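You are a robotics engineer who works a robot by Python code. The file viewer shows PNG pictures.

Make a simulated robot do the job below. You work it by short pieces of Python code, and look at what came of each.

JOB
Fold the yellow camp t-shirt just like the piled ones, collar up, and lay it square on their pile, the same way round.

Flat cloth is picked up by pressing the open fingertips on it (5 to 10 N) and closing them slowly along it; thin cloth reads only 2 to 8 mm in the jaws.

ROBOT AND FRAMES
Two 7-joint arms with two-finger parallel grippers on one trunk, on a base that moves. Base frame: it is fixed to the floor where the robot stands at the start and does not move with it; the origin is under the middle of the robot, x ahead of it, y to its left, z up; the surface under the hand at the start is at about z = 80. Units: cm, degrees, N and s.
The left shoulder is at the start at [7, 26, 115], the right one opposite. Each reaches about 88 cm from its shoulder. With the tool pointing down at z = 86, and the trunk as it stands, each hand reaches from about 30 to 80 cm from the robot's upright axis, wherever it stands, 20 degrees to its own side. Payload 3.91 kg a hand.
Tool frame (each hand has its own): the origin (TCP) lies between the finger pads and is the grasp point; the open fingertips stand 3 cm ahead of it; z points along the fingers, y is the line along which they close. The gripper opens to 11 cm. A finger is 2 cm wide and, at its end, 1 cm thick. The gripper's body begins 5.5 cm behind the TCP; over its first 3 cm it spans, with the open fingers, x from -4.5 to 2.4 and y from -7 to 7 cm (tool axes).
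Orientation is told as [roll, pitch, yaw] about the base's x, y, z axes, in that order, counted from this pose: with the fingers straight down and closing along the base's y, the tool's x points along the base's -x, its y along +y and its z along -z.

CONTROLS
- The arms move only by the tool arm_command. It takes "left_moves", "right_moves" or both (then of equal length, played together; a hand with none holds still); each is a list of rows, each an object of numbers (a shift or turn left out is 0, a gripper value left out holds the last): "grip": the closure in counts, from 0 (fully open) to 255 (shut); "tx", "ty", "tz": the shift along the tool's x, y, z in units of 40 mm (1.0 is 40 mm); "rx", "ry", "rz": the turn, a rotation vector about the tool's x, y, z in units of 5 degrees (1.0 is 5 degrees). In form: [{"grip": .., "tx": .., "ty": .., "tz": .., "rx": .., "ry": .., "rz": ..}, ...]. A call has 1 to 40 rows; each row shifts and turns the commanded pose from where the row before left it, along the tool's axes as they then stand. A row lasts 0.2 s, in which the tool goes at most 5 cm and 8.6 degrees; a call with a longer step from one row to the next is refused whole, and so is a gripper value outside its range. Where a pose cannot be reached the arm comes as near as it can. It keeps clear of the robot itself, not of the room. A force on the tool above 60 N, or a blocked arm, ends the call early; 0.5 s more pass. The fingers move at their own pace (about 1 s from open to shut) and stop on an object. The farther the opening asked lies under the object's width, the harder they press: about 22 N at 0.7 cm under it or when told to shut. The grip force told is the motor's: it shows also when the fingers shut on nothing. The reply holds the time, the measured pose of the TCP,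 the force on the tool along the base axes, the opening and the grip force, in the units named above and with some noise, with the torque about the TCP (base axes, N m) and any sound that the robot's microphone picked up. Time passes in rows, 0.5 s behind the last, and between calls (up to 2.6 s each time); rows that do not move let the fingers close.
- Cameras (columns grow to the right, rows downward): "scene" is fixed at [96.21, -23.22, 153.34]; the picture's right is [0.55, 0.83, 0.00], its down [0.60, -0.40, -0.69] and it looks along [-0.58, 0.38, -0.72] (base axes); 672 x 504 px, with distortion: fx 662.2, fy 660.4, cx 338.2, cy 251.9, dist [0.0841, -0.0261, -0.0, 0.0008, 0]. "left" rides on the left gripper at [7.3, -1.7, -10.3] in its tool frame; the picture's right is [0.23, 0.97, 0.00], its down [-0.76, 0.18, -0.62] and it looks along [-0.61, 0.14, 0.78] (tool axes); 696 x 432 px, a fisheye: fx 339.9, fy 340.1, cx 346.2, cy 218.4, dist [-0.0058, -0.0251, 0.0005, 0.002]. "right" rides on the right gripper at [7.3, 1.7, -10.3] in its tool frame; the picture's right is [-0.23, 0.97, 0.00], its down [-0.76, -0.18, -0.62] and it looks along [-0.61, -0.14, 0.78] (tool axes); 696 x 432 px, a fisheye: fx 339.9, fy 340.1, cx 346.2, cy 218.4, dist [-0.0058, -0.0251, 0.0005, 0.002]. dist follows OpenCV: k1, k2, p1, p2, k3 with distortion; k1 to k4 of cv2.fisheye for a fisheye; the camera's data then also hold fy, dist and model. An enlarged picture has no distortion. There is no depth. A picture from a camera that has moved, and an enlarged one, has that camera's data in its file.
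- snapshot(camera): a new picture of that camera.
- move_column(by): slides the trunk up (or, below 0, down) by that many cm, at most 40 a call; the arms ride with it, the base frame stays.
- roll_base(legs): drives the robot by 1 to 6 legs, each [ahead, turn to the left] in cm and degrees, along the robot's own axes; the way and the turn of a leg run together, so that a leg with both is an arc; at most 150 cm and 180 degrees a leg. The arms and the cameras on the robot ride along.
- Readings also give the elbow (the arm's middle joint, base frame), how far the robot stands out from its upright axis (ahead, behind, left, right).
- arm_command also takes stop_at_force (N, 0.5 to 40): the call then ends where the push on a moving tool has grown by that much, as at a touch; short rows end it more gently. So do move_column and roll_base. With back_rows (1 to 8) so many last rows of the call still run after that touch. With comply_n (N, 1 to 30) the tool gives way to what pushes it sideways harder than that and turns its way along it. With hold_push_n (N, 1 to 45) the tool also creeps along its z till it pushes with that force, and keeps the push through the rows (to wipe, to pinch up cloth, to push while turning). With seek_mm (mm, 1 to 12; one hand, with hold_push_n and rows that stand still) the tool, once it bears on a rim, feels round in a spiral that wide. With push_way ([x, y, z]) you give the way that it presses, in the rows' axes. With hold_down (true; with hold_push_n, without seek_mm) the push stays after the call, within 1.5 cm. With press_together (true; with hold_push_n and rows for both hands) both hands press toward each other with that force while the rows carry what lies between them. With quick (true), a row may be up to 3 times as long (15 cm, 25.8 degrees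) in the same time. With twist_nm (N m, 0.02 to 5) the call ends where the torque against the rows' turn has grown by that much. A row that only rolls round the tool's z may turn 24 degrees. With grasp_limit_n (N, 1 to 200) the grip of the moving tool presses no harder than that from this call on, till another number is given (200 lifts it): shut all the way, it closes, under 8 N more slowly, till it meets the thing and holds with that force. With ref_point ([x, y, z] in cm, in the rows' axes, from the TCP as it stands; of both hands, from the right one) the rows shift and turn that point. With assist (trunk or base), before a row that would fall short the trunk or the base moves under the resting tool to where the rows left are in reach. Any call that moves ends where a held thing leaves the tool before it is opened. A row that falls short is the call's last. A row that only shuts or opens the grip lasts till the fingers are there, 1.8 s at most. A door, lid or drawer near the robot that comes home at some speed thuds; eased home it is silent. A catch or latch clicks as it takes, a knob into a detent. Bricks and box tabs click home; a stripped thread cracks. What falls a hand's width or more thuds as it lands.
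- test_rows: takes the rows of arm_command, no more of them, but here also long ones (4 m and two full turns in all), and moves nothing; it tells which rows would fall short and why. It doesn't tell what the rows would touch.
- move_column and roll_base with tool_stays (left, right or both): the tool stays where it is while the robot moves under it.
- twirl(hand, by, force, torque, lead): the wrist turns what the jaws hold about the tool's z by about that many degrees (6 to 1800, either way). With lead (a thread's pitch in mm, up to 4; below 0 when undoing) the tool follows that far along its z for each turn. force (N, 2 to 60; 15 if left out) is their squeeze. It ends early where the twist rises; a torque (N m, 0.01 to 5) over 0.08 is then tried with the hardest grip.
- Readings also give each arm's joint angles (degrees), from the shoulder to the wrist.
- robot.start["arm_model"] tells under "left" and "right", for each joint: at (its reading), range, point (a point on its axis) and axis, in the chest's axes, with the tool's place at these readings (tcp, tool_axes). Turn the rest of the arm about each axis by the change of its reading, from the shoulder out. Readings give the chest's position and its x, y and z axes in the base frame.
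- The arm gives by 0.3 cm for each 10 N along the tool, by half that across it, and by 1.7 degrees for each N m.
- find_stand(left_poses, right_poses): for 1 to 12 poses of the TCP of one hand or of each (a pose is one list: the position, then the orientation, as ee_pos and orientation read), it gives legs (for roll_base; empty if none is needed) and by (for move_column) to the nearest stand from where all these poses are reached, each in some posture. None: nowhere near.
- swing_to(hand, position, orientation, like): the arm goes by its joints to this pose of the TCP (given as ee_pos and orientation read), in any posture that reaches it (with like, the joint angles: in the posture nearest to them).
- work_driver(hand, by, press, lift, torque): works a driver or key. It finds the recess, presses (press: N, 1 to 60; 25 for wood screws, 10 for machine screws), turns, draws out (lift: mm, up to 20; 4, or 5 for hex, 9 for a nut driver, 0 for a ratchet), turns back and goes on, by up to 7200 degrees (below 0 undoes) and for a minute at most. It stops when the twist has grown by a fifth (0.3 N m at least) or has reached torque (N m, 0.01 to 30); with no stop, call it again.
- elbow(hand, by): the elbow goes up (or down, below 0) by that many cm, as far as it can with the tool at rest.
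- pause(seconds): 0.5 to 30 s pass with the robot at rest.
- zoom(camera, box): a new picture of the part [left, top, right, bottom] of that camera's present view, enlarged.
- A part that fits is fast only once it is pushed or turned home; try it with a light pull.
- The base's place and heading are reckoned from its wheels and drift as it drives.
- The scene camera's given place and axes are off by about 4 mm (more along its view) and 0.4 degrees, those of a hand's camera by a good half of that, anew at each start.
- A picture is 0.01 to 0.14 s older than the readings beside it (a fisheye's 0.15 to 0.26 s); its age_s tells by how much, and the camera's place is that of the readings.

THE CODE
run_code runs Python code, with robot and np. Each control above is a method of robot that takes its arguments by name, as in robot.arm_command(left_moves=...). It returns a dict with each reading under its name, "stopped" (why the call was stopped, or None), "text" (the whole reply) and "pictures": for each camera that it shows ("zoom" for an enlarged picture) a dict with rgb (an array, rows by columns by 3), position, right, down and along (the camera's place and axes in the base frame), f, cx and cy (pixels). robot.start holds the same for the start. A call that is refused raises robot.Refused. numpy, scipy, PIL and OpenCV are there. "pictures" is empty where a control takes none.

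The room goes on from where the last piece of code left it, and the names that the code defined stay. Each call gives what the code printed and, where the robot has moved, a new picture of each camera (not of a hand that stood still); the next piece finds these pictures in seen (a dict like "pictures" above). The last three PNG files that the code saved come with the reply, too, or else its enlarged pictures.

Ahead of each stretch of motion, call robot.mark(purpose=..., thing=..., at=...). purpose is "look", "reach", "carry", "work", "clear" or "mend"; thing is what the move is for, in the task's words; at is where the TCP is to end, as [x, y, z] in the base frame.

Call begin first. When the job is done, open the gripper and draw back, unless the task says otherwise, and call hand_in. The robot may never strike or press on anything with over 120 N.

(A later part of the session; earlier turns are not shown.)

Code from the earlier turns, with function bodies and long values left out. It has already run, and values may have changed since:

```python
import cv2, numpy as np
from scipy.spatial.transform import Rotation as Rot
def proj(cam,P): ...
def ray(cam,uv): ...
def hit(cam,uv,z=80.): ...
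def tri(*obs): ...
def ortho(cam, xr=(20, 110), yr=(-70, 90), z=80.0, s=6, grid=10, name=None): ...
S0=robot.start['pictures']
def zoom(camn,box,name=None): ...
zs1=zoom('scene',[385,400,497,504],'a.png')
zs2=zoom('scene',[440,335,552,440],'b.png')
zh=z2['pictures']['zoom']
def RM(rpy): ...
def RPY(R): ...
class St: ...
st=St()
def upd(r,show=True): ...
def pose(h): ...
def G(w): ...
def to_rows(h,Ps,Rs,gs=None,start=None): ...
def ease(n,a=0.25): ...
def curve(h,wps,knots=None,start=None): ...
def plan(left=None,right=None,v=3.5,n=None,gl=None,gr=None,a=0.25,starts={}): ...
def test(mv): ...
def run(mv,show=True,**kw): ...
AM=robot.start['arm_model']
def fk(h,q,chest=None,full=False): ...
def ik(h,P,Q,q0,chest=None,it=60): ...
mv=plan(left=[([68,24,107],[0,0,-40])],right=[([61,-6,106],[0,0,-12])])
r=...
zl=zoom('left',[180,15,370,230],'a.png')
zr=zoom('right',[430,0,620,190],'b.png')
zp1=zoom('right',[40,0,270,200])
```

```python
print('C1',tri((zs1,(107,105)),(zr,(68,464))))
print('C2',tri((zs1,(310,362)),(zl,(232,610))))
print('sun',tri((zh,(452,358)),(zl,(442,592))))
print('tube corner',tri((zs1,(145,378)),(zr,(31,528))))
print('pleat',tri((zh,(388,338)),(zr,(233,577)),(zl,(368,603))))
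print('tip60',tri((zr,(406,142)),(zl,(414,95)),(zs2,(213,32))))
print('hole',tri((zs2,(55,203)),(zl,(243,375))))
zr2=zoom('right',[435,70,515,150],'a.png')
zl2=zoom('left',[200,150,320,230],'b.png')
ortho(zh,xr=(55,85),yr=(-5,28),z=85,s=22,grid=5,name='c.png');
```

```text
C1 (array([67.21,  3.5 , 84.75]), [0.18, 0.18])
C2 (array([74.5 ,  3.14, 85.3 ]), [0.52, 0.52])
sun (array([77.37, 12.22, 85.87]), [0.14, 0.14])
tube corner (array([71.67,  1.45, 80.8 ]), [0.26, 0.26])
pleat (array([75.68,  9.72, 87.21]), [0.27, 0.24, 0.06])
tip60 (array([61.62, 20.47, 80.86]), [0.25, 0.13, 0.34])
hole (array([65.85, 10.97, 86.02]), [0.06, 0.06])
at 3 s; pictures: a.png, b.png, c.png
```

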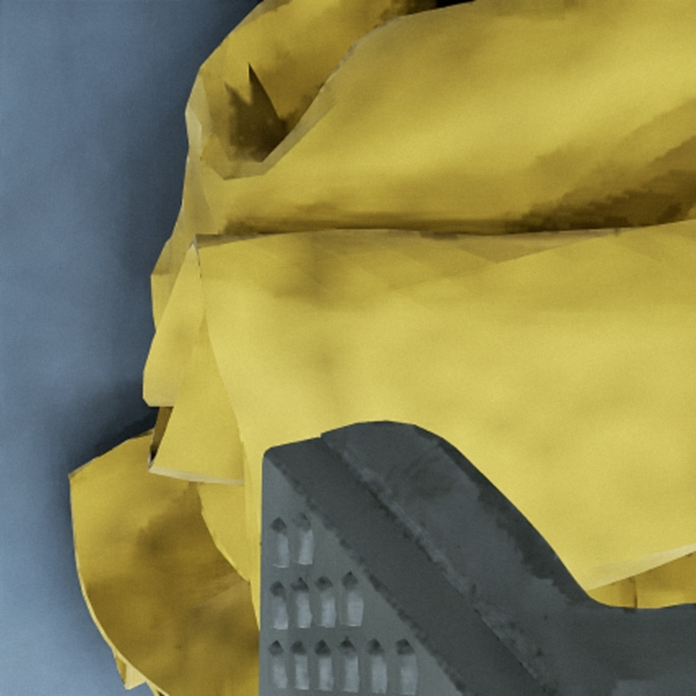

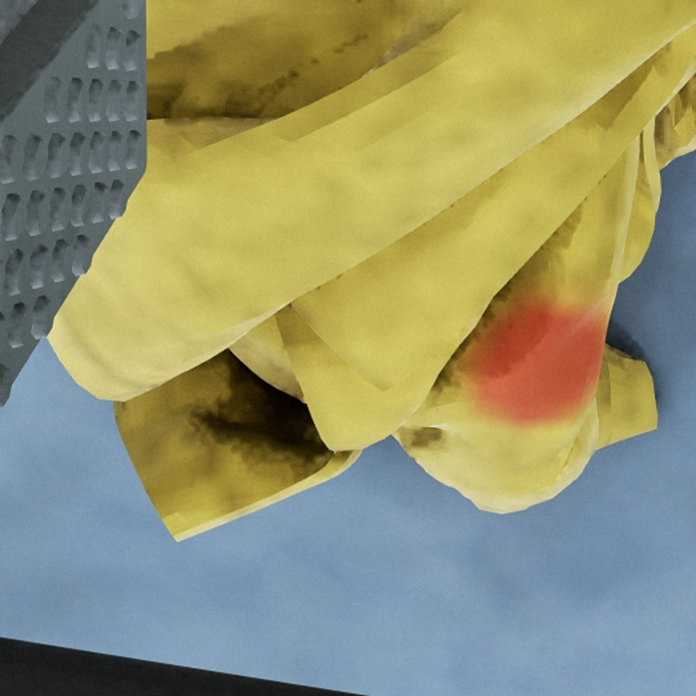

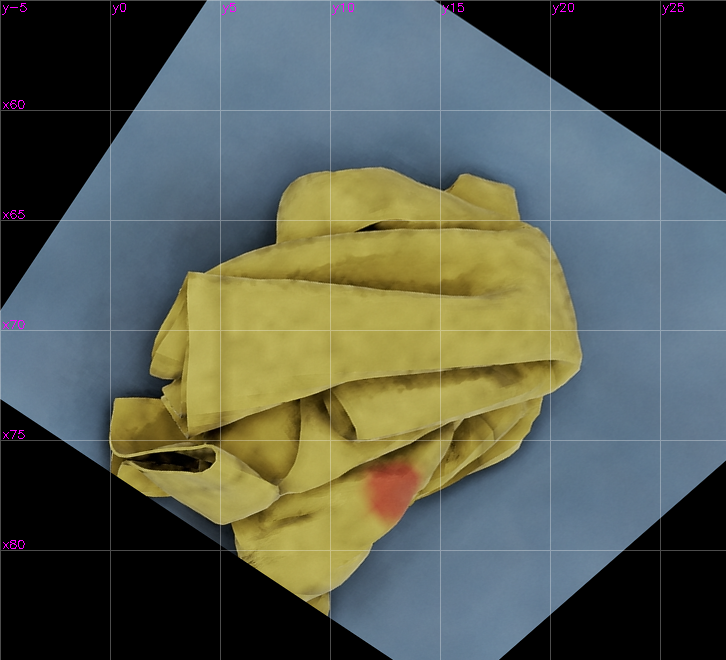

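```python
sc=S0['scene']
for uv in [(35,152),(262,78),(165,335),(225,305),(105,135),(185,108)]:
    r_=ray(sc,uv); print(uv,[ (sc['position']+r_*(x-sc['position'][0])/r_[0]).round(0) for x in (5,10,15)])
import time
t0=time.time()
ch=(np.array([15,0,115.]),np.eye(3))
for h in ('left','right'):
    for P in ([50,0,83],[65,0,83],[80,0,83],[50,40,83],[65,40,83],[80,40,83],[50,-27,88],[65,15,130]):
        s=''; 
        for yaw in (0,-45,-90,-135,-180,-225,-270,-315):
            q0=np.array([130,10,-120,70,-30,60,0.]); q0[6]=np.clip((150+yaw) if h=='left' else (-160-yaw),-170,170)
            q,e,a=ik(h,np.array(P,float),RM([0,0,yaw]),q0,ch,it=35)
            s+=' %4s'%('ok' if e<0.2 and a<1 else '%.0f'%(e+a))
        print(h,P,s)
print(time.time()-t0)
```

```text
(35, 152) [array([  5., -16.,  92.]), array([ 10., -17.,  95.]), array([ 15., -17.,  99.])]
(262, 78) [array([ 5., 22., 92.]), array([10., 19., 95.]), array([15., 17., 99.])]
(165, 335) [array([ 5., -7., 39.]), array([10., -8., 46.]), array([15., -8., 52.])]
(225, 305) [array([ 5.,  7., 40.]), array([10.,  6., 46.]), array([15.,  4., 52.])]
(105, 135) [array([ 5., -6., 91.]), array([10., -7., 94.]), array([15., -8., 98.])]
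(185, 108) [array([ 5.,  7., 91.]), array([10.,  6., 94.]), array([15.,  4., 98.])]
left [50, 0, 83]    38   ok   ok   ok   ok   ok   ok   ok
left [65, 0, 83]     3   ok   ok   ok   ok   ok   ok   ok
left [80, 0, 83]    ok   ok   ok   ok   ok   ok   ok   ok
left [50, 40, 83]    ok   ok   ok   ok   ok   ok   ok   ok
left [65, 40, 83]    ok   ok   ok   ok   ok   ok   ok    3
left [80, 40, 83]    ok   ok   ok   ok   ok   ok   ok   10
left [50, -27, 88]    25   36   36   36   36   36   36   36
left [65, 15, 130]    ok   ok   ok    1    1    1    1    7
right [50, 0, 83]    ok   ok   ok   ok   ok   ok   ok   ok
right [65, 0, 83]    ok   ok   ok   ok   ok   ok   ok   ok
right [80, 0, 83]    20   ok   ok   ok   ok   ok   ok   ok
right [50, 40, 83]    73   73   73   73   73   73   73   73
right [65, 40, 83]    87   86   79   79   79   86   87   79
right [80, 40, 83]    79   79   79   79   79   79   79   74
right [50, -27, 88]    ok   ok   ok   ok   ok   ok   ok   ok
right [65, 15, 130]    12   12   12   12   12   12   13   17
2.482680320739746
at 3 s; pictures: none, as the robot has not moved
```

```python
def ikm(h,P,Q,ch=None,seeds=None,it=40):
    best=None
    seeds=seeds or [st.r[h+'_joint angles'],[90,30,-90,80,0,60,0],[60,10,-60,60,30,80,0],[100,0,-100,50,0,70,100],[100,0,-100,50,0,70,-100]]
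    for s in seeds:
        q,e,a=ik(h,np.array(P,float),Q,s,ch,it=it)
        if best is None or e+a<best[1]+best[2]: best=(q,e,a)
        if e+a<0.2: break
    return best
for h,P in (('left',[50,-27,88]),('left',[42,-36,88]),('left',[50,-15,88]),('right',[50,40,83]),('right',[60,25,83]),('right',[50,25,83]),('right',[65,15,130])):
    for rpy in ([0,0,-90],[0,0,-180],[-25 if h=='left' else 25,0,-180]):
        R=Rot.from_euler('x',rpy[0],degrees=True).as_matrix()@RM([0,0,rpy[2]])
        q,e,a=ikm(h,P,R,ch); print(h,P,rpy,q.round(0),round(e,1),round(a,1))
```

```text
left [50, -27, 88] [0, 0, -90] [ 102.  -23. -106.   65.  -72.   18.  108.] 17.5 18.4
left [50, -27, 88] [0, 0, -180] [ 103.  -23. -106.   65.  -71.   19.   18.] 17.5 18.5
left [50, -27, 88] [-25, 0, -180] [ 89. -23. -95.  82. -61.  -7.  16.] 2.4 2.3
left [42, -36, 88] [0, 0, -90] [ 108.  -23. -105.   64.  -67.   22.  121.] 29.3 30.2
left [42, -36, 88] [0, 0, -180] [ 115.  -23. -110.   68.  -56.   28.   37.] 29.2 30.2
left [42, -36, 88] [-25, 0, -180] [ 87. -23. -93.  75. -65. -12.  22.] 18.4 16.8
left [50, -15, 88] [0, 0, -90] [ 104.  -23. -105.   91.  -69.   12.  117.] 1.7 2.2
left [50, -15, 88] [0, 0, -180] [ 104.  -23. -105.   92.  -68.   12.   27.] 1.8 2.3
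left [50, -15, 88] [-25, 0, -180] [  94.   -9. -101.  109.  -56.  -11.   25.] 0.0 0.0
right [50, 40, 83] [0, 0, -90] [ 102.  -23. -126.   50.  -54.   33.  -62.] 36.6 35.7
right [50, 40, 83] [0, 0, -180] [ 101.  -23. -125.   49.  -56.   32.   26.] 36.7 35.7
right [50, 40, 83] [25, 0, -180] [ 79. -23. -96.  50. -61.  -8.   0.] 24.6 20.1
right [60, 25, 83] [0, 0, -90] [  96.  -23. -122.   48.  -65.   27.  -86.] 19.1 18.7
right [60, 25, 83] [0, 0, -180] [  95.  -23. -121.   47.  -66.   26.    3.] 19.1 18.6
right [60, 25, 83] [25, 0, -180] [ 81. -22. -94.  63. -60.  -4.  -8.] 0.0 0.0
right [50, 25, 83] [0, 0, -90] [  93.  -23. -107.   65.  -74.   10.  -75.] 15.8 16.3
right [50, 25, 83] [0, 0, -180] [  92.  -23. -107.   65.  -74.    9.   15.] 15.8 16.3
right [50, 25, 83] [25, 0, -180] [ 80. -22. -96.  83. -62. -15.  10.] 0.0 0.0
right [65, 15, 130] [0, 0, -90] [ 138.  -23. -145.   25.   19.  107.  -28.] 5.9 5.9
right [65, 15, 130] [0, 0, -180] [ 138.  -23. -145.   25.   19.  107.   62.] 5.9 5.9
right [65, 15, 130] [25, 0, -180] [ 143.  -16. -115.   49.  -50.   71.    6.] 0.0 0.0
at 3 s; pictures: none, as the robot has not moved
```

```python
robot.mark(purpose='reach',thing='yellow camp t-shirt',at=[70.8,5.3,87])
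r=upd(robot.roll_base(legs=[[14,8]],tool_stays='both')); print(r['text'])
```

```text
t 6.6 stopped: None
  left [ 67.97  23.86 107.02] [  0.1   0.  -40.3] F [ 0.  -0.1 -0.1] w 11.01 gf 0.1 q [ 121   14 -109   83  -84   31  106]
  right [ 60.91  -6.08 105.95] [  0.   -0.1 -12.2] F [-0.1  0.5 -0.1] w 11.01 gf 0.1 q [ 144   11 -134  116  -41   35 -151]
time: 6.6
left_ee_pos: [67.97, 23.86, 107.02]
left_orientation: [0.1, 0.0, -40.3]
left_ft_force: [0.0, -0.1, -0.1]
left_torque: [0.01, 0.01, 0.01]
left_gripper_width: 11.01
left_finger_force: 0.1
left_joint angles: [121.0, 14.5, -109.3, 82.6, -83.6, 30.9, 106.5]
left_elbow: [48.6, 38.7, 133.3]
right_ee_pos: [60.91, -6.08, 105.95]
right_orientation: [0.0, -0.1, -12.2]
right_ft_force: [-0.1, 0.5, -0.1]
right_torque: [-0.06, -0.01, 0.01]
right_gripper_width: 11.01
right_finger_force: 0.1
right_joint angles: [143.6, 11.0, -134.5, 115.8, -40.7, 35.2, -150.7]
right_elbow: [48.9, -25.6, 143.9]
trunk travel left (down, up): [-66.0, 28.0]
robot x, y, heading: [13.99, 0.81, 8.0]
stands out: [63.0, 28.0, 40.0, 38.0]
chest position: [13.89, 0.99, 114.95]
chest axes: [[0.9906, 0.1366, -0.0001], [-0.1366, 0.9906, -0.0001], [0.0001, 0.0001, 1.0]]
at 7 s; pictures: scene
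```

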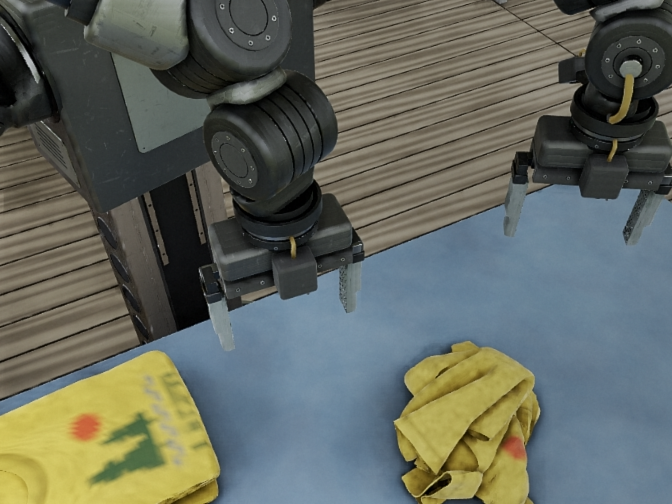

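```python
robot.mark(purpose='reach',thing='hem of the yellow camp t-shirt',at=[70.8,5.3,87])
mv=plan(left=[([70,12,102],[0,0,-72]),([70.8,5.3,94],[0,0,-90])],right=[([59,-13,106],[0,0,-8]),([58,-17,105],[0,0,-4])],gl=G(9))
r=robot.test_rows(**mv); print(r['text'])
if 'every row' in r['text']: r=run(mv)
```

```text
every row is in reach
t 9.1 stopped: None
  left [70.77  5.25 93.95] [  0.2   0.  -90.1] F [-0.5  0.1  0. ] w 8.99 gf 0.1 q [ 111  -13 -122   67  -63   33   74]
  right [ 57.99 -17.04 105.01] [ 0.2 -0.1 -4. ] F [ 0.   0.3 -0.1] w 11.01 gf 0.0 q [ 142   32 -127  129  -58   29 -167]
at 9 s; pictures: scene, right, left
```

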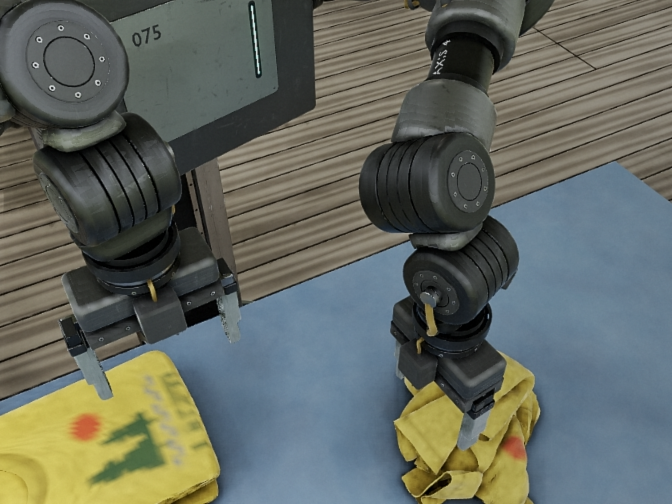

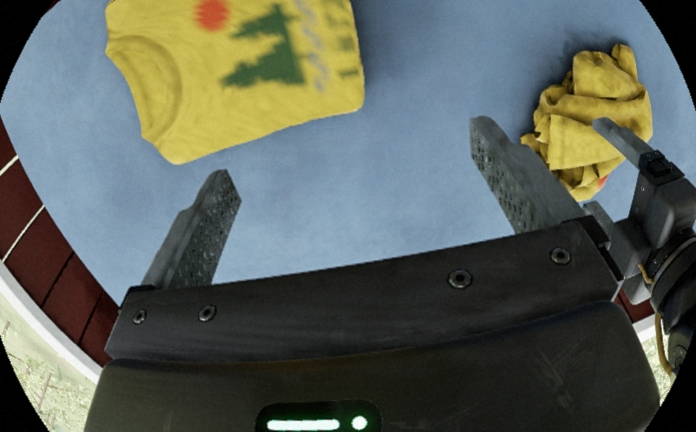

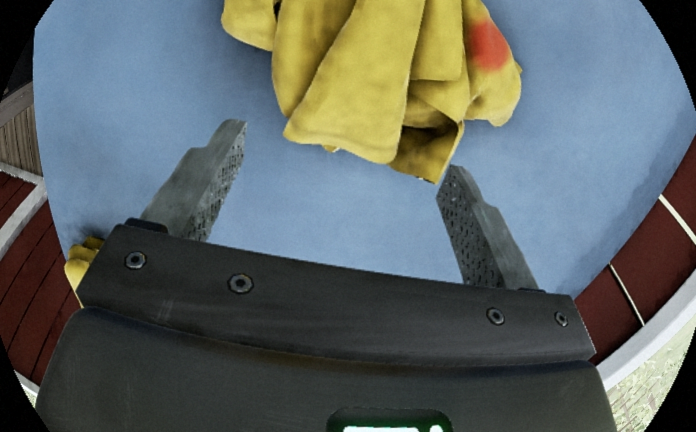

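```python
S2=dict(seen)
zl3=zoom('left',[260,0,530,200],'a.png')
print(tri((S2['left'],(284,136)),(zs1,(107,105)),(zr,(68,464))))
zr3=zoom('right',[510,70,640,200],'b.png')
im=ortho(S2['left'],xr=(58,86),yr=(-5,16),z=85.5,s=25,grid=5,name='c.png')
```

```text
(array([67.28,  3.35, 85.05]), [0.19, 0.23, 0.25])
at 9 s; pictures: a.png, b.png, c.png
```

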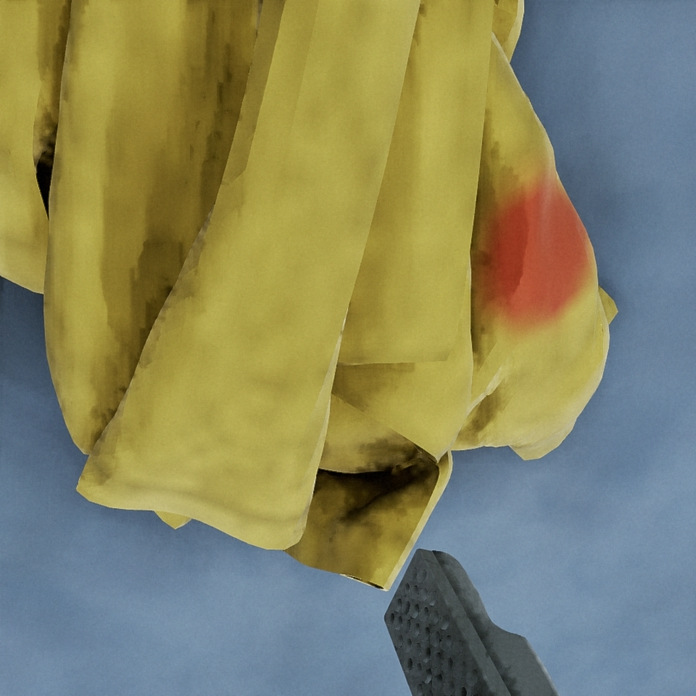

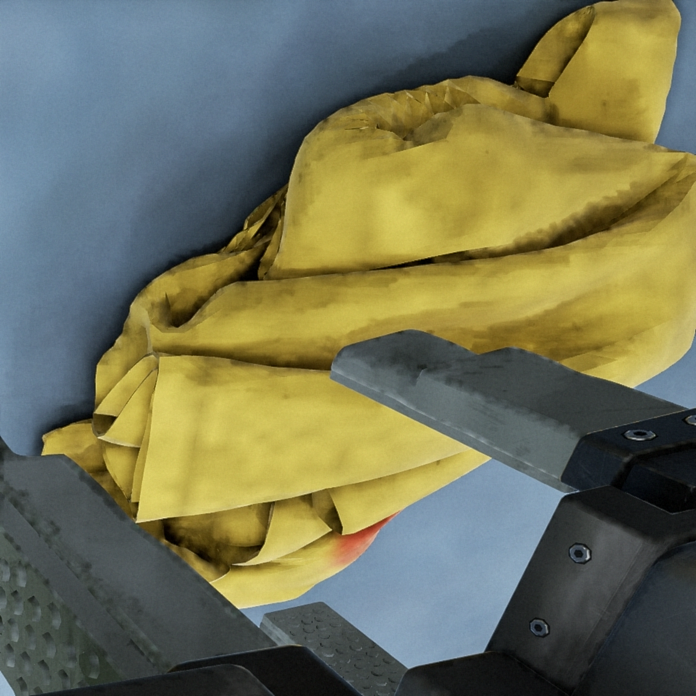

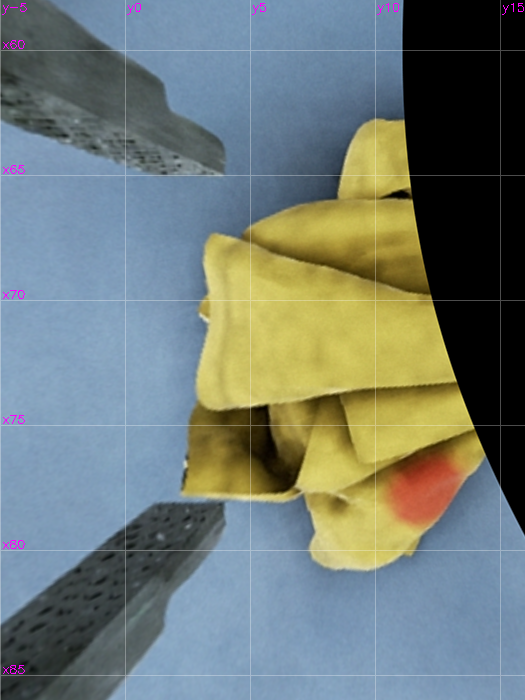

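```python
mv=plan(left=[([70.9,4.9,87.0],[0,0,-90])],v=1.6,gl=G(8.4))
r=run(mv,stop_at_force=6)
r=run({'left_moves':[{'grip':g} for g in np.linspace(G(7),255,8)]+[{'grip':255}]*2})
```

```text
t 12.2 stopped: None
  left [70.91  4.97 87.02] [  0.2   0.  -90.1] F [0.3 0.  0. ] w 8.4 gf 0.0 q [ 104  -14 -124   65  -60   27   74]
  right [ 58.01 -17.03 105.02] [ 0.2 -0.1 -4. ] F [-0.1  0.1  0. ] w 11.01 gf 0.3 q [ 142   32 -127  129  -58   29 -167]
t 16.4 stopped: None
  left [70.94  4.91 87.03] [  0.1   0.  -90.1] F [-0.1 -0.2  0.2] w 0.66 gf 18.9 q [ 103  -14 -124   64  -60   27   74]
  right [ 58.   -17.04 105.02] [ 0.2 -0.1 -4. ] F [0.  0.1 0. ] w 11.01 gf 0.1 q [ 142   32 -127  129  -58   29 -167]
at 16 s; pictures: scene, left
```

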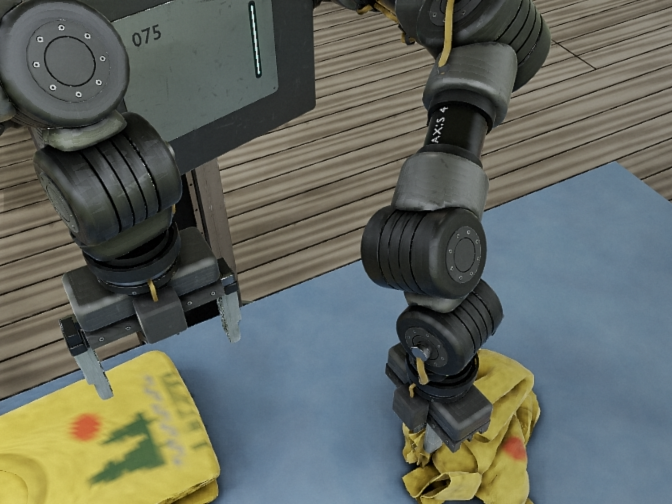

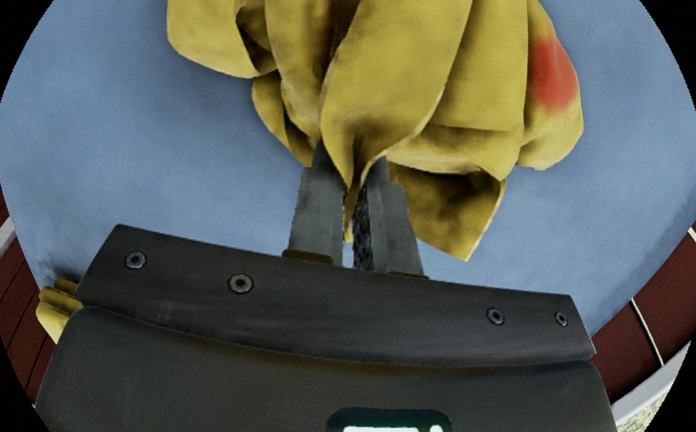

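```python
robot.mark(purpose='work',thing='yellow camp t-shirt: open out the heap',at=[64,22,116])
mv=plan(left=[([69.5,10,100],[0,0,-90]),([64,22,116],[0,0,-90])],v=2.8)
r=robot.test_rows(**mv); print(r['text'])
if 'every row' in r['text']: r=run(mv)
```

```text
every row is in reach
t 20.2 stopped: None
  left [ 64.    22.01 116.11] [ -0.4  -0.1 -90. ] F [ 0.   0.2 -0.6] w 0.66 gf 18.8 q [ 139   11 -122   87  -74   49   62]
  right [ 57.98 -17.02 105.03] [ 0.2 -0.1 -4. ] F [0.  0.3 0. ] w 11.01 gf 0.1 q [ 142   32 -127  129  -58   29 -167]
at 20 s; pictures: scene, left
```

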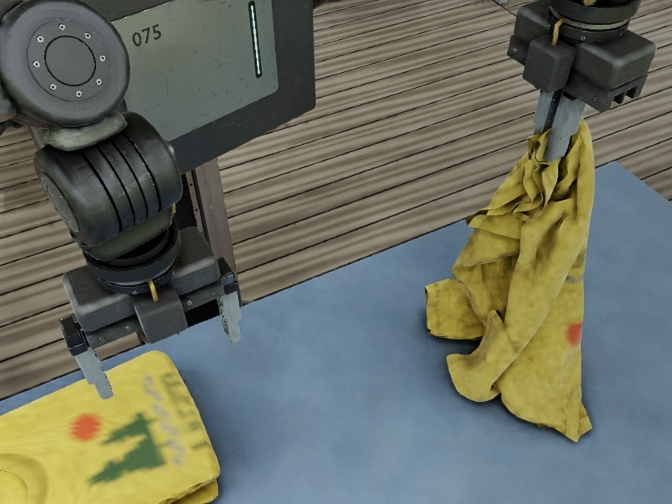

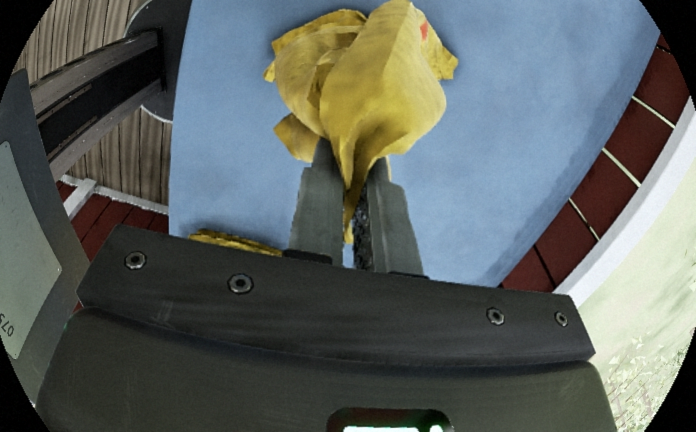

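```python
S3=dict(seen)
zs3=zoom('scene',[400,250,620,455],'a.png')
zs4=zoom('scene',[440,100,620,300],'b.png')
zr4=zoom('right',[500,0,696,260],'c.png')
```

```text
at 21 s; pictures: a.png, b.png, c.png
```

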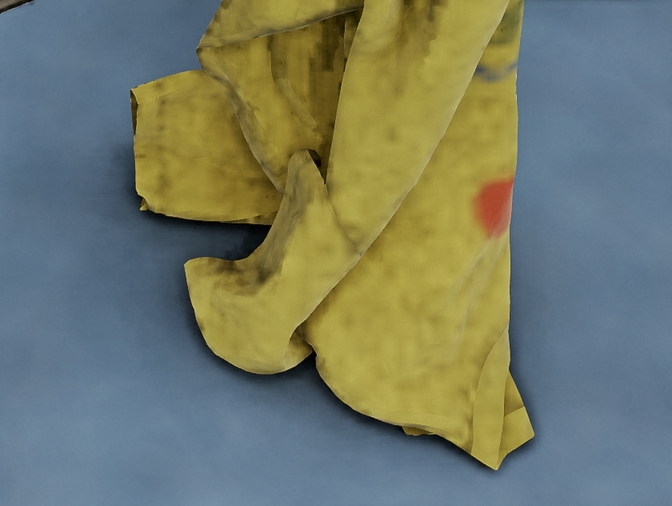

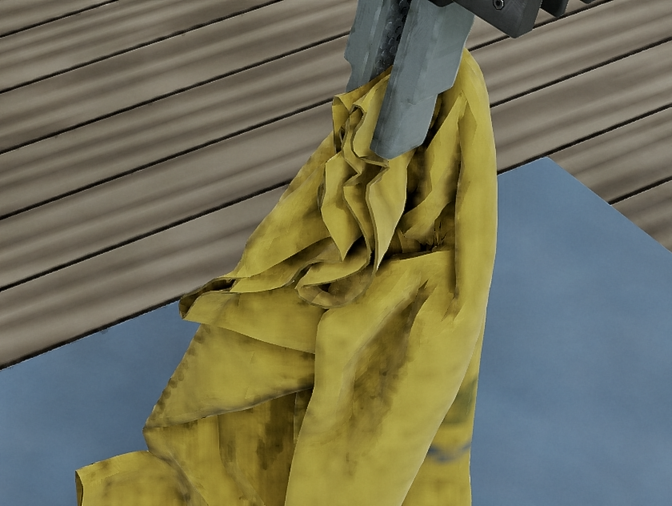

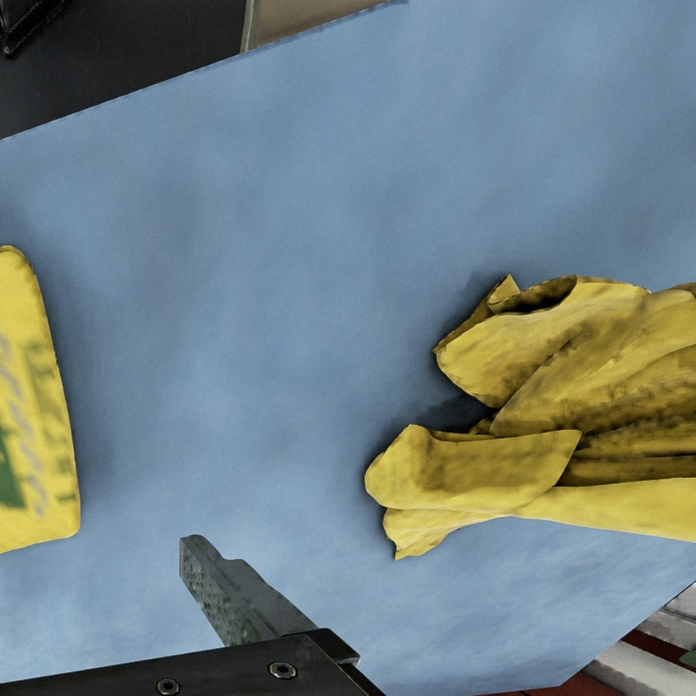

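```python
zl4=zoom('left',[255,0,470,170],'a.png')
zs5=zoom('scene',[490,365,602,449],'b.png')
zr5=zoom('right',[545,90,655,200],'c.png')
print('neckA',tri((zs3,(497,468)),(zr4,(396,559))))
print('sleeveA tip',tri((zs3,(305,152)),(zr4,(582,432))))
print('sleeveA corner',tri((zs3,(186,263)),(zr4,(411,425))))
print('sleeveB',tri((zs3,(142,210)),(zr4,(434,349))))
```

```text
neckA (array([79.27, 21.89, 79.82]), [0.29, 0.29])
sleeveA tip (array([64.07, 21.39, 89.2 ]), [0.08, 0.08])
sleeveA corner (array([62.43, 16.13, 81.64]), [0.23, 0.23])
sleeveB (array([57.3 , 17.66, 79.52]), [0.15, 0.15])
at 21 s; pictures: a.png, b.png, c.png
```

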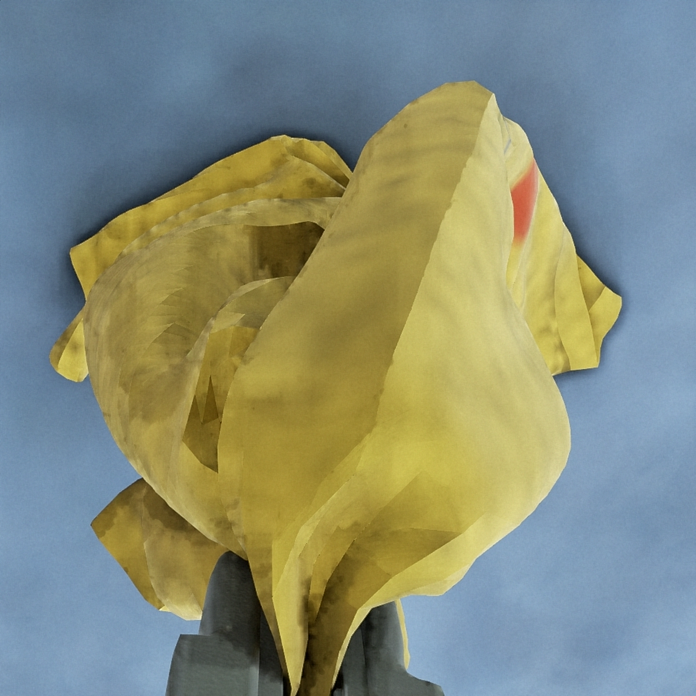

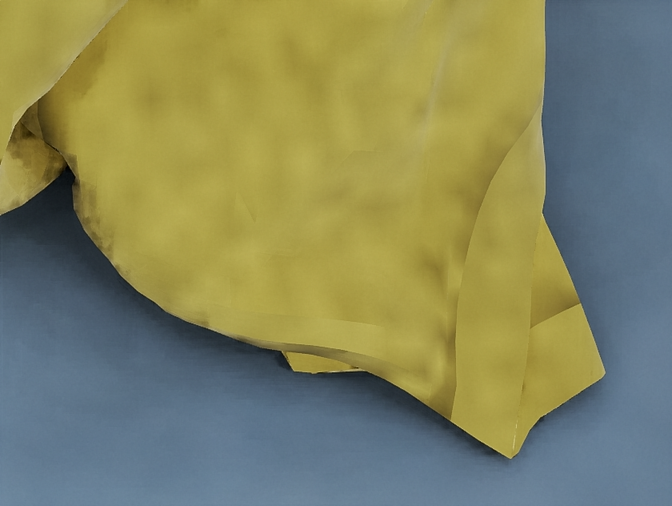

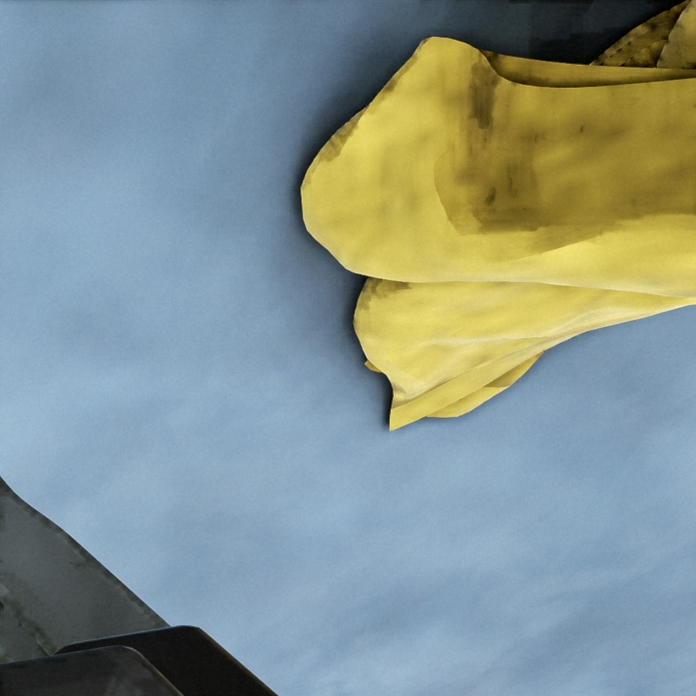

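```python
robot.mark(purpose='work',thing='yellow camp t-shirt: let it hang open',at=[62,20,136])
mv=plan(left=[([62,20,136],[0,0,-90])],v=3.5)
r=robot.test_rows(**mv); print(r['text'])
if 'every row' in r['text']: r=run(mv)
```

```text
left hand would fall short: row 6, 7, 8 (row 6: joint 3 at its end (1 is at the shoulder); short by 2.6 cm and 0.0 degrees; the last pose is in reach with the trunk moved by 10.0 cm; with assist the robot looks for a place from which the rows are in reach)
at 21 s; pictures: scene
```

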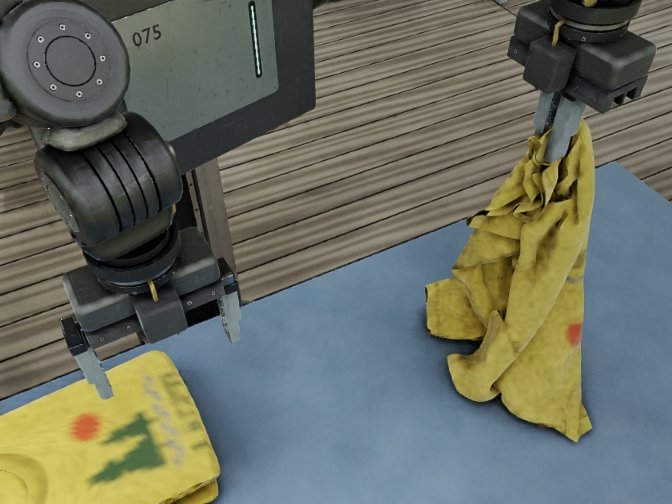

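```python
r=upd(robot.move_column(by=20))
print(r['chest position'])
```

```text
t 24.1 stopped: None
  left [ 64.13  22.02 136.  ] [ -0.4  -0.1 -90. ] F [ 0.  -0.2 -1.1] w 0.66 gf 18.6 q [ 139   11 -122   87  -72   49   62]
  right [ 58.04 -17.   124.93] [ 0.1 -0.1 -4. ] F [ 0.4  0.  -0.2] w 11.01 gf 0.0 q [ 142   32 -128  129  -58   29 -167]
[13.95, 0.98, 134.96]
at 24 s; pictures: scene, right, left
```

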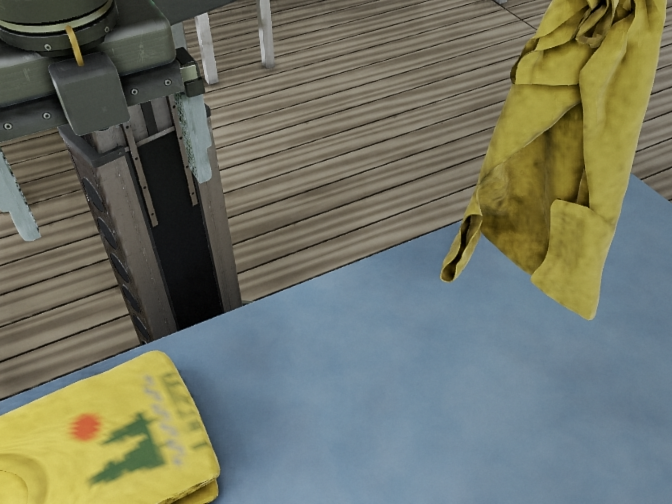

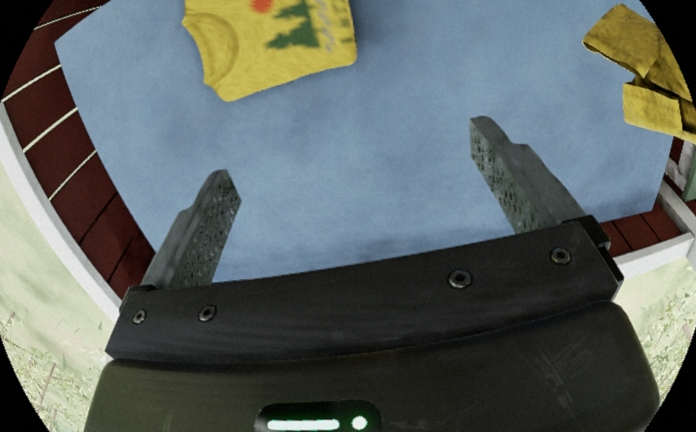

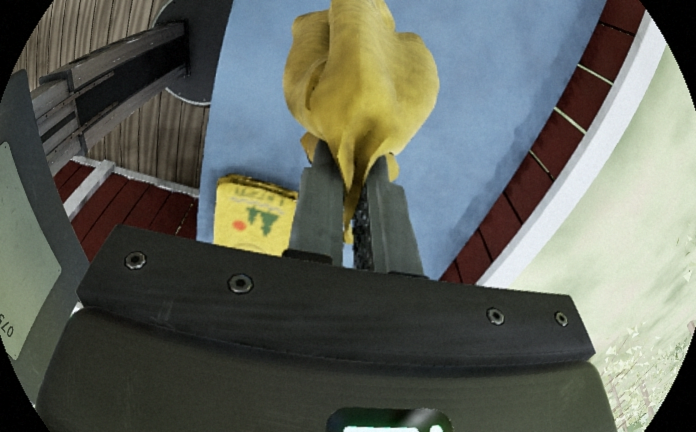

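```python
S4=dict(seen)
zs6=zoom('scene',[420,130,660,330],'a.png')
zs7=zoom('scene',[470,0,672,160],'b.png')
zr6=zoom('right',[570,0,696,150],'c.png')
```

```text
at 27 s; pictures: a.png, b.png, c.png
```

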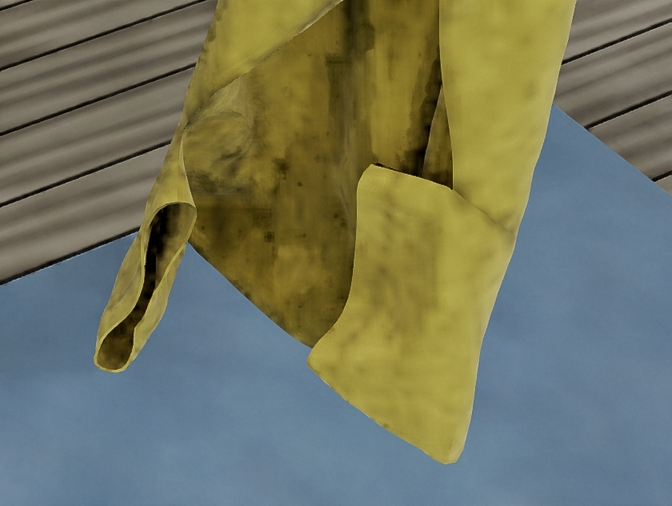

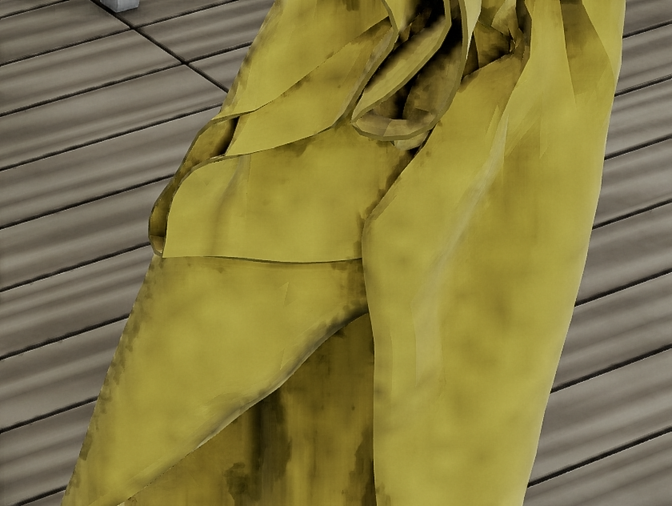

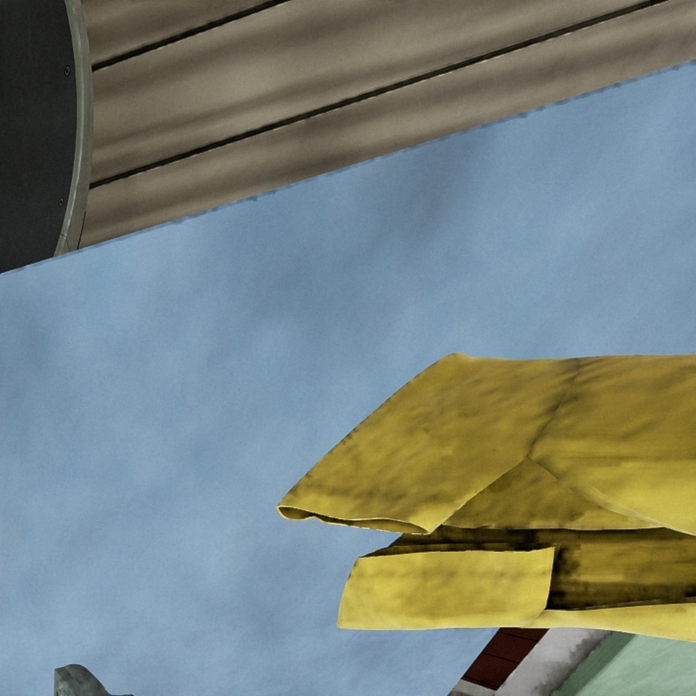

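```python
for n,a,b in [('B cuff top(low)',(112,370),(278,510)),('B cuff under',(180,204),(430,532)),('B armpit',(184,128),(531,456)),
              ('A cuff under',(372,166),(554,548)),('A cuff top',(308,361),(358,558)),('A shoulder',(452,463),(339,627)),('A armpit',(515,235),(548,610))]:
    print(n,tri((zs6,a),(zr6,b)))
# B shoulder: along the right camera's ray
for z in (92,94,96,98,100,102):
    p=hit(zr6,(456,353),z); print(z,p,proj(zs6,p))
```

```text
B cuff top(low) (array([61.13, 14.99, 96.67]), [0.28, 0.28])
B cuff under (array([ 62.33,  16.05, 107.43]), [0.07, 0.07])
B armpit (array([ 59.45,  18.7 , 108.16]), [0.07, 0.07])
A cuff under (array([ 65.44,  23.51, 108.03]), [0.14, 0.14])
A cuff top (array([66.55, 21.41, 98.34]), [0.27, 0.27])
A shoulder (array([73.51, 23.37, 97.09]), [0.26, 0.26])
A armpit (array([ 70.61,  26.83, 106.96]), [0.22, 0.22])
92 [55.25 28.53 92.  ] [223.93 257.06]
94 [55.04 26.53 94.  ] [198.6  241.88]
96 [54.84 24.53 96.  ] [171.99 225.94]
98 [54.63 22.52 98.  ] [144.02 209.19]
100 [ 54.42  20.52 100.  ] [114.58 191.55]
102 [ 54.22  18.52 102.  ] [ 83.55 172.96]
at 27 s; pictures: none, as the robot has not moved
```

```python
def tilt(yaw,az,ang):
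    # tool down with that yaw, then leaned so that the fingers point toward azimuth az by ang degrees
    a=np.radians(az); ax=np.array([np.sin(a),-np.cos(a),0.])
    return Rot.from_rotvec(ax*np.radians(ang)).as_matrix()@RM([0,0,yaw])
print(tilt(0,0,30)[:,2])
robot.mark(purpose='work',thing='yellow camp t-shirt: lay it out face down',at=[95,25,85.5])
r=upd(robot.move_column(by=-12))
mv=plan(left=[([55,16,125],[0,0,-130]),([48,12.5,123],[0,0,-165]),([58,15,111],tilt(-165,15,5)),([78,20.5,95],tilt(-165,15,20)),([94,25,85.5],tilt(-165,15,35))],v=3.4)
print(len(mv['left_moves']))
r=robot.test_rows(**mv); print(r['text'])
```

```text
[ 0.5   0.   -0.87]
t 28.8 stopped: None
  left [ 63.99  22.03 124.17] [ -0.4  -0.1 -90. ] F [ 0.  -0.2 -1.1] w 0.66 gf 18.7 q [ 139   11 -122   87  -73   49   62]
  right [ 57.93 -17.01 113.07] [ 0.2 -0.2 -4. ] F [ 0.1 -0.1 -0.2] w 11.01 gf 0.2 q [ 142   32 -127  129  -58   29 -167]
37
left hand would fall short: row 35, 36, 37 (row 35: joint 3 at its end (1 is at the shoulder); short by 1.5 cm and 1.0 degrees; the last pose is in reach with the trunk moved by -5.0 cm; with assist the robot looks for a place from which the rows are in reach)
at 29 s; pictures: scene, right, left
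```

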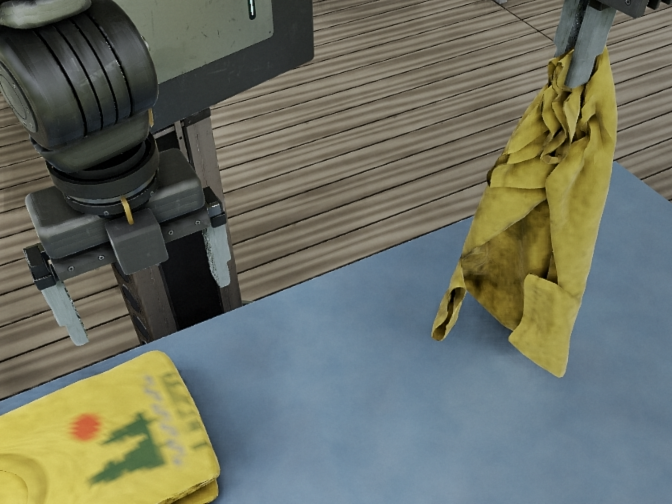

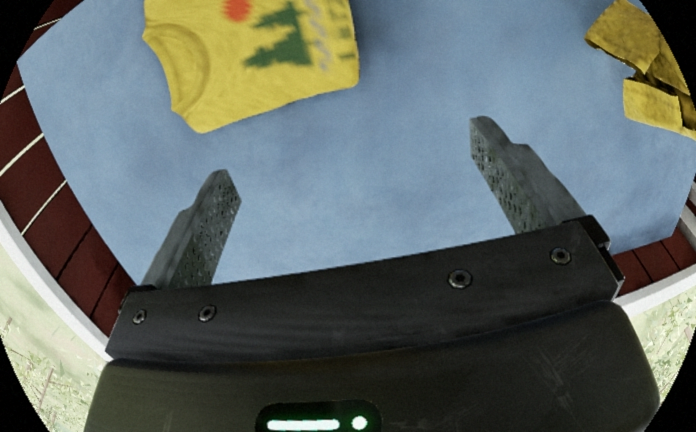

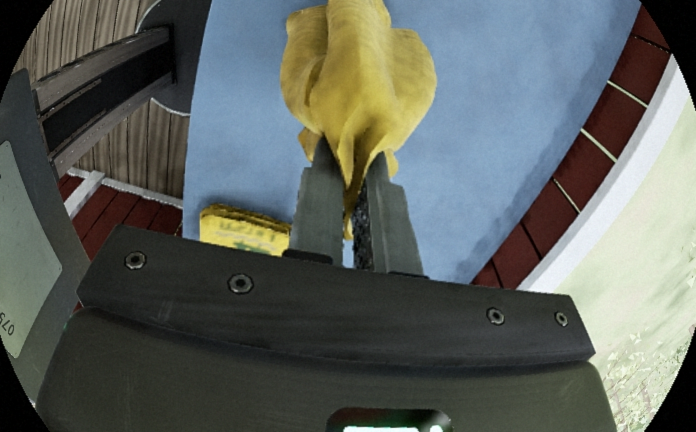

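```python
mv=plan(left=[([55,16,125],[0,0,-130]),([48,12.5,123],[0,0,-165]),([58,15,111],tilt(-165,15,5)),([77,20.5,95],tilt(-165,15,22)),([92,24.5,86],tilt(-165,15,42))],v=3.4)
r=robot.test_rows(**mv); print(len(mv['left_moves']),r['text'])
if 'every row' in r['text']: r=run(mv)
```

```text
36 every row is in reach
t 37.1 stopped: None
  left [92.11 24.64 86.03] [   0.1   42.2 -164.5] F [-0.9 -0.2  2. ] w 0.64 gf 18.1 q [  80   -5 -124   28  -37  -10  -37]
  right [ 57.98 -17.02 113.01] [ 0.2 -0.1 -4. ] F [ 0.2  0.1 -0.2] w 11.01 gf 0.1 q [ 142   32 -127  129  -58   29 -167]
at 37 s; pictures: scene, left
```

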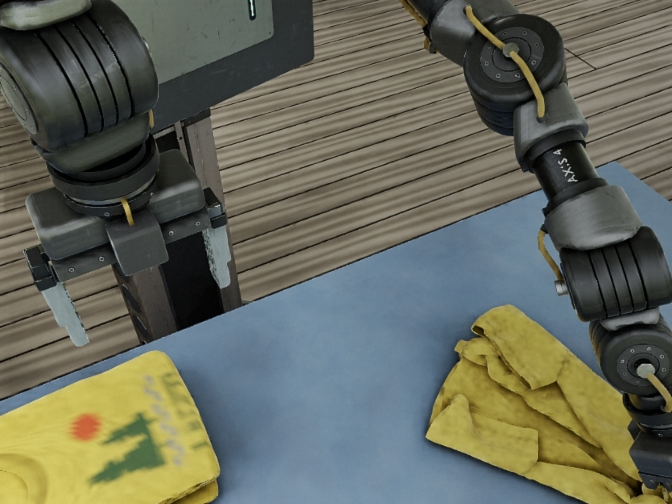

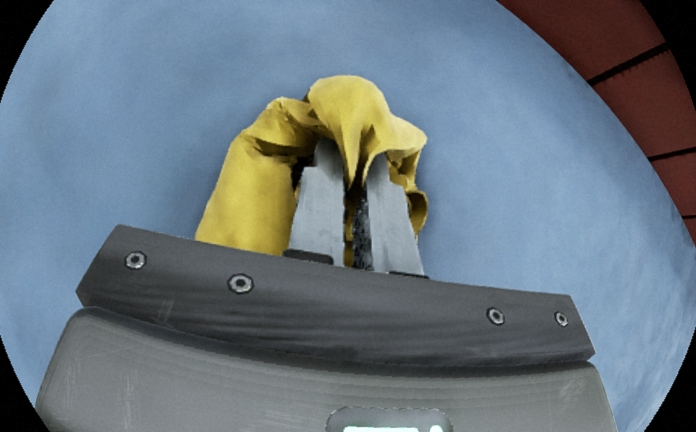

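```python
S5=dict(seen)
zs8=zoom('scene',[410,290,640,500],'a.png')
ortho(zs8,xr=(50,90),yr=(3,42),z=81.5,s=18,grid=5,name='b.png');
zr8=zoom('right',[480,0,696,220],'c.png')
```

```text
at 38 s; pictures: a.png, b.png, c.png
```

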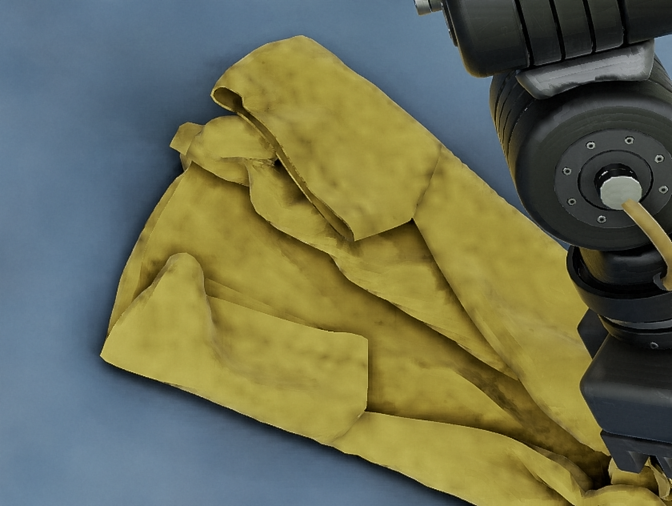

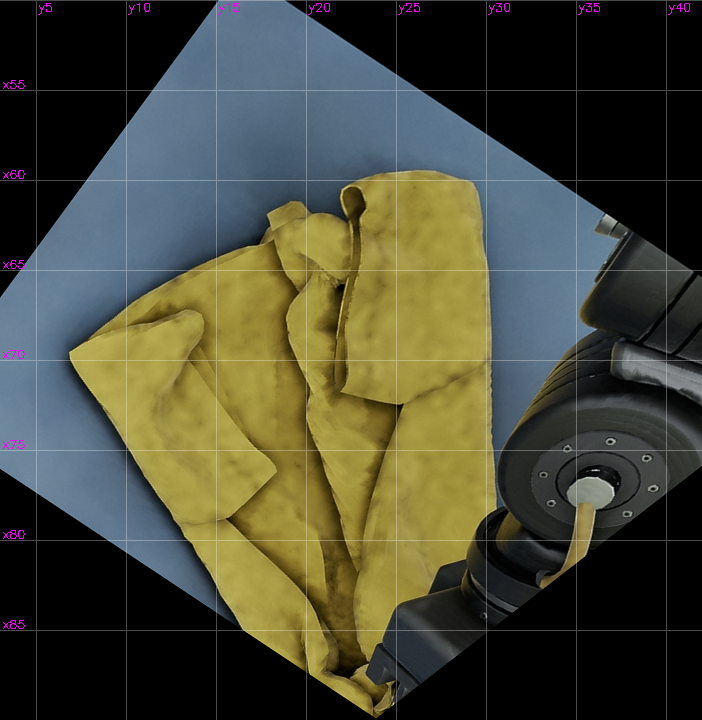

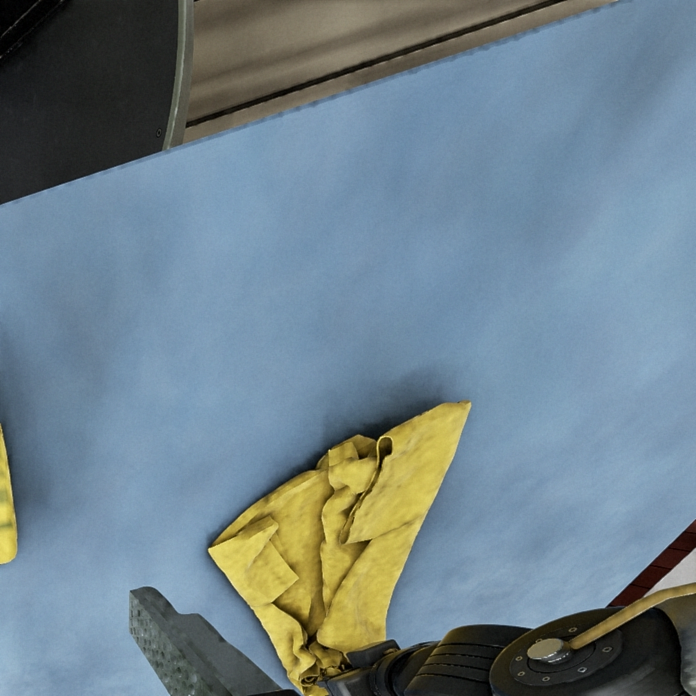

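```python
print('B cuff',tri((zs8,(218,92)),(zr8,(385,438))),'B under',tri((zs8,(355,240)),(zr8,(343,542))))
print('A cuff',tri((zs8,(182,255)),(zr8,(268,517))),'A under',tri((zs8,(367,338)),(zr8,(298,579))))
print('A fold',tri((zs8,(101,357)),(zr8,(208,549))),'B fold',tri((zs8,(303,37)),(zr8,(470,402))))
robot.mark(purpose='clear',thing='hem of the yellow camp t-shirt',at=[86,24,94])
r=run({'left_moves':[{'grip':G(4.5)}]},show=False)
robot.mark(purpose='reach',thing='sleeves of the yellow camp t-shirt',at=[62,24,87])
mv=plan(left=[([86,24.5,94],tilt(-167,15,35)),([76,25,100],tilt(-175,15,15)),([66,25.5,99],[0,0,-180])],right=[([62,-12,109],[0,0,-55]),([66,-6,104],[0,0,-110]),([70,0,101],[0,0,-150])],gr=G(5),v=4)
r=robot.test_rows(**mv); print(len(mv['left_moves']),r['text'])
if 'every row' in r['text']: r=run(mv)
```

```text
B cuff (array([61.86, 20.72, 83.81]), [0.24, 0.24]) B under (array([72.15, 21.11, 82.46]), [0.2, 0.2])
A cuff (array([67.32, 13.7 , 80.63]), [0.58, 0.58]) A under (array([76.18, 18.11, 81.36]), [0.32, 0.32])
A fold (array([69.24,  7.06, 80.2 ]), [0.28, 0.28]) B fold (array([61.28, 27.73, 83.19]), [0.21, 0.21])
23 every row is in reach
t 43.6 stopped: None
  left [65.98 25.58 99.04] [ -0.2   0.1 179.9] F [0.1 0.1 0. ] w 4.45 gf 0.2 q [ 108   20 -116   95  -68   15  -23]
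  right [ 70.01  -0.01 100.92] [   0.1   -0.3 -150. ] F [ 0.1  0.  -0.1] w 4.99 gf 0.1 q [ 112    6 -120   88  -64   22  -31]
at 44 s; pictures: scene, right, left
```

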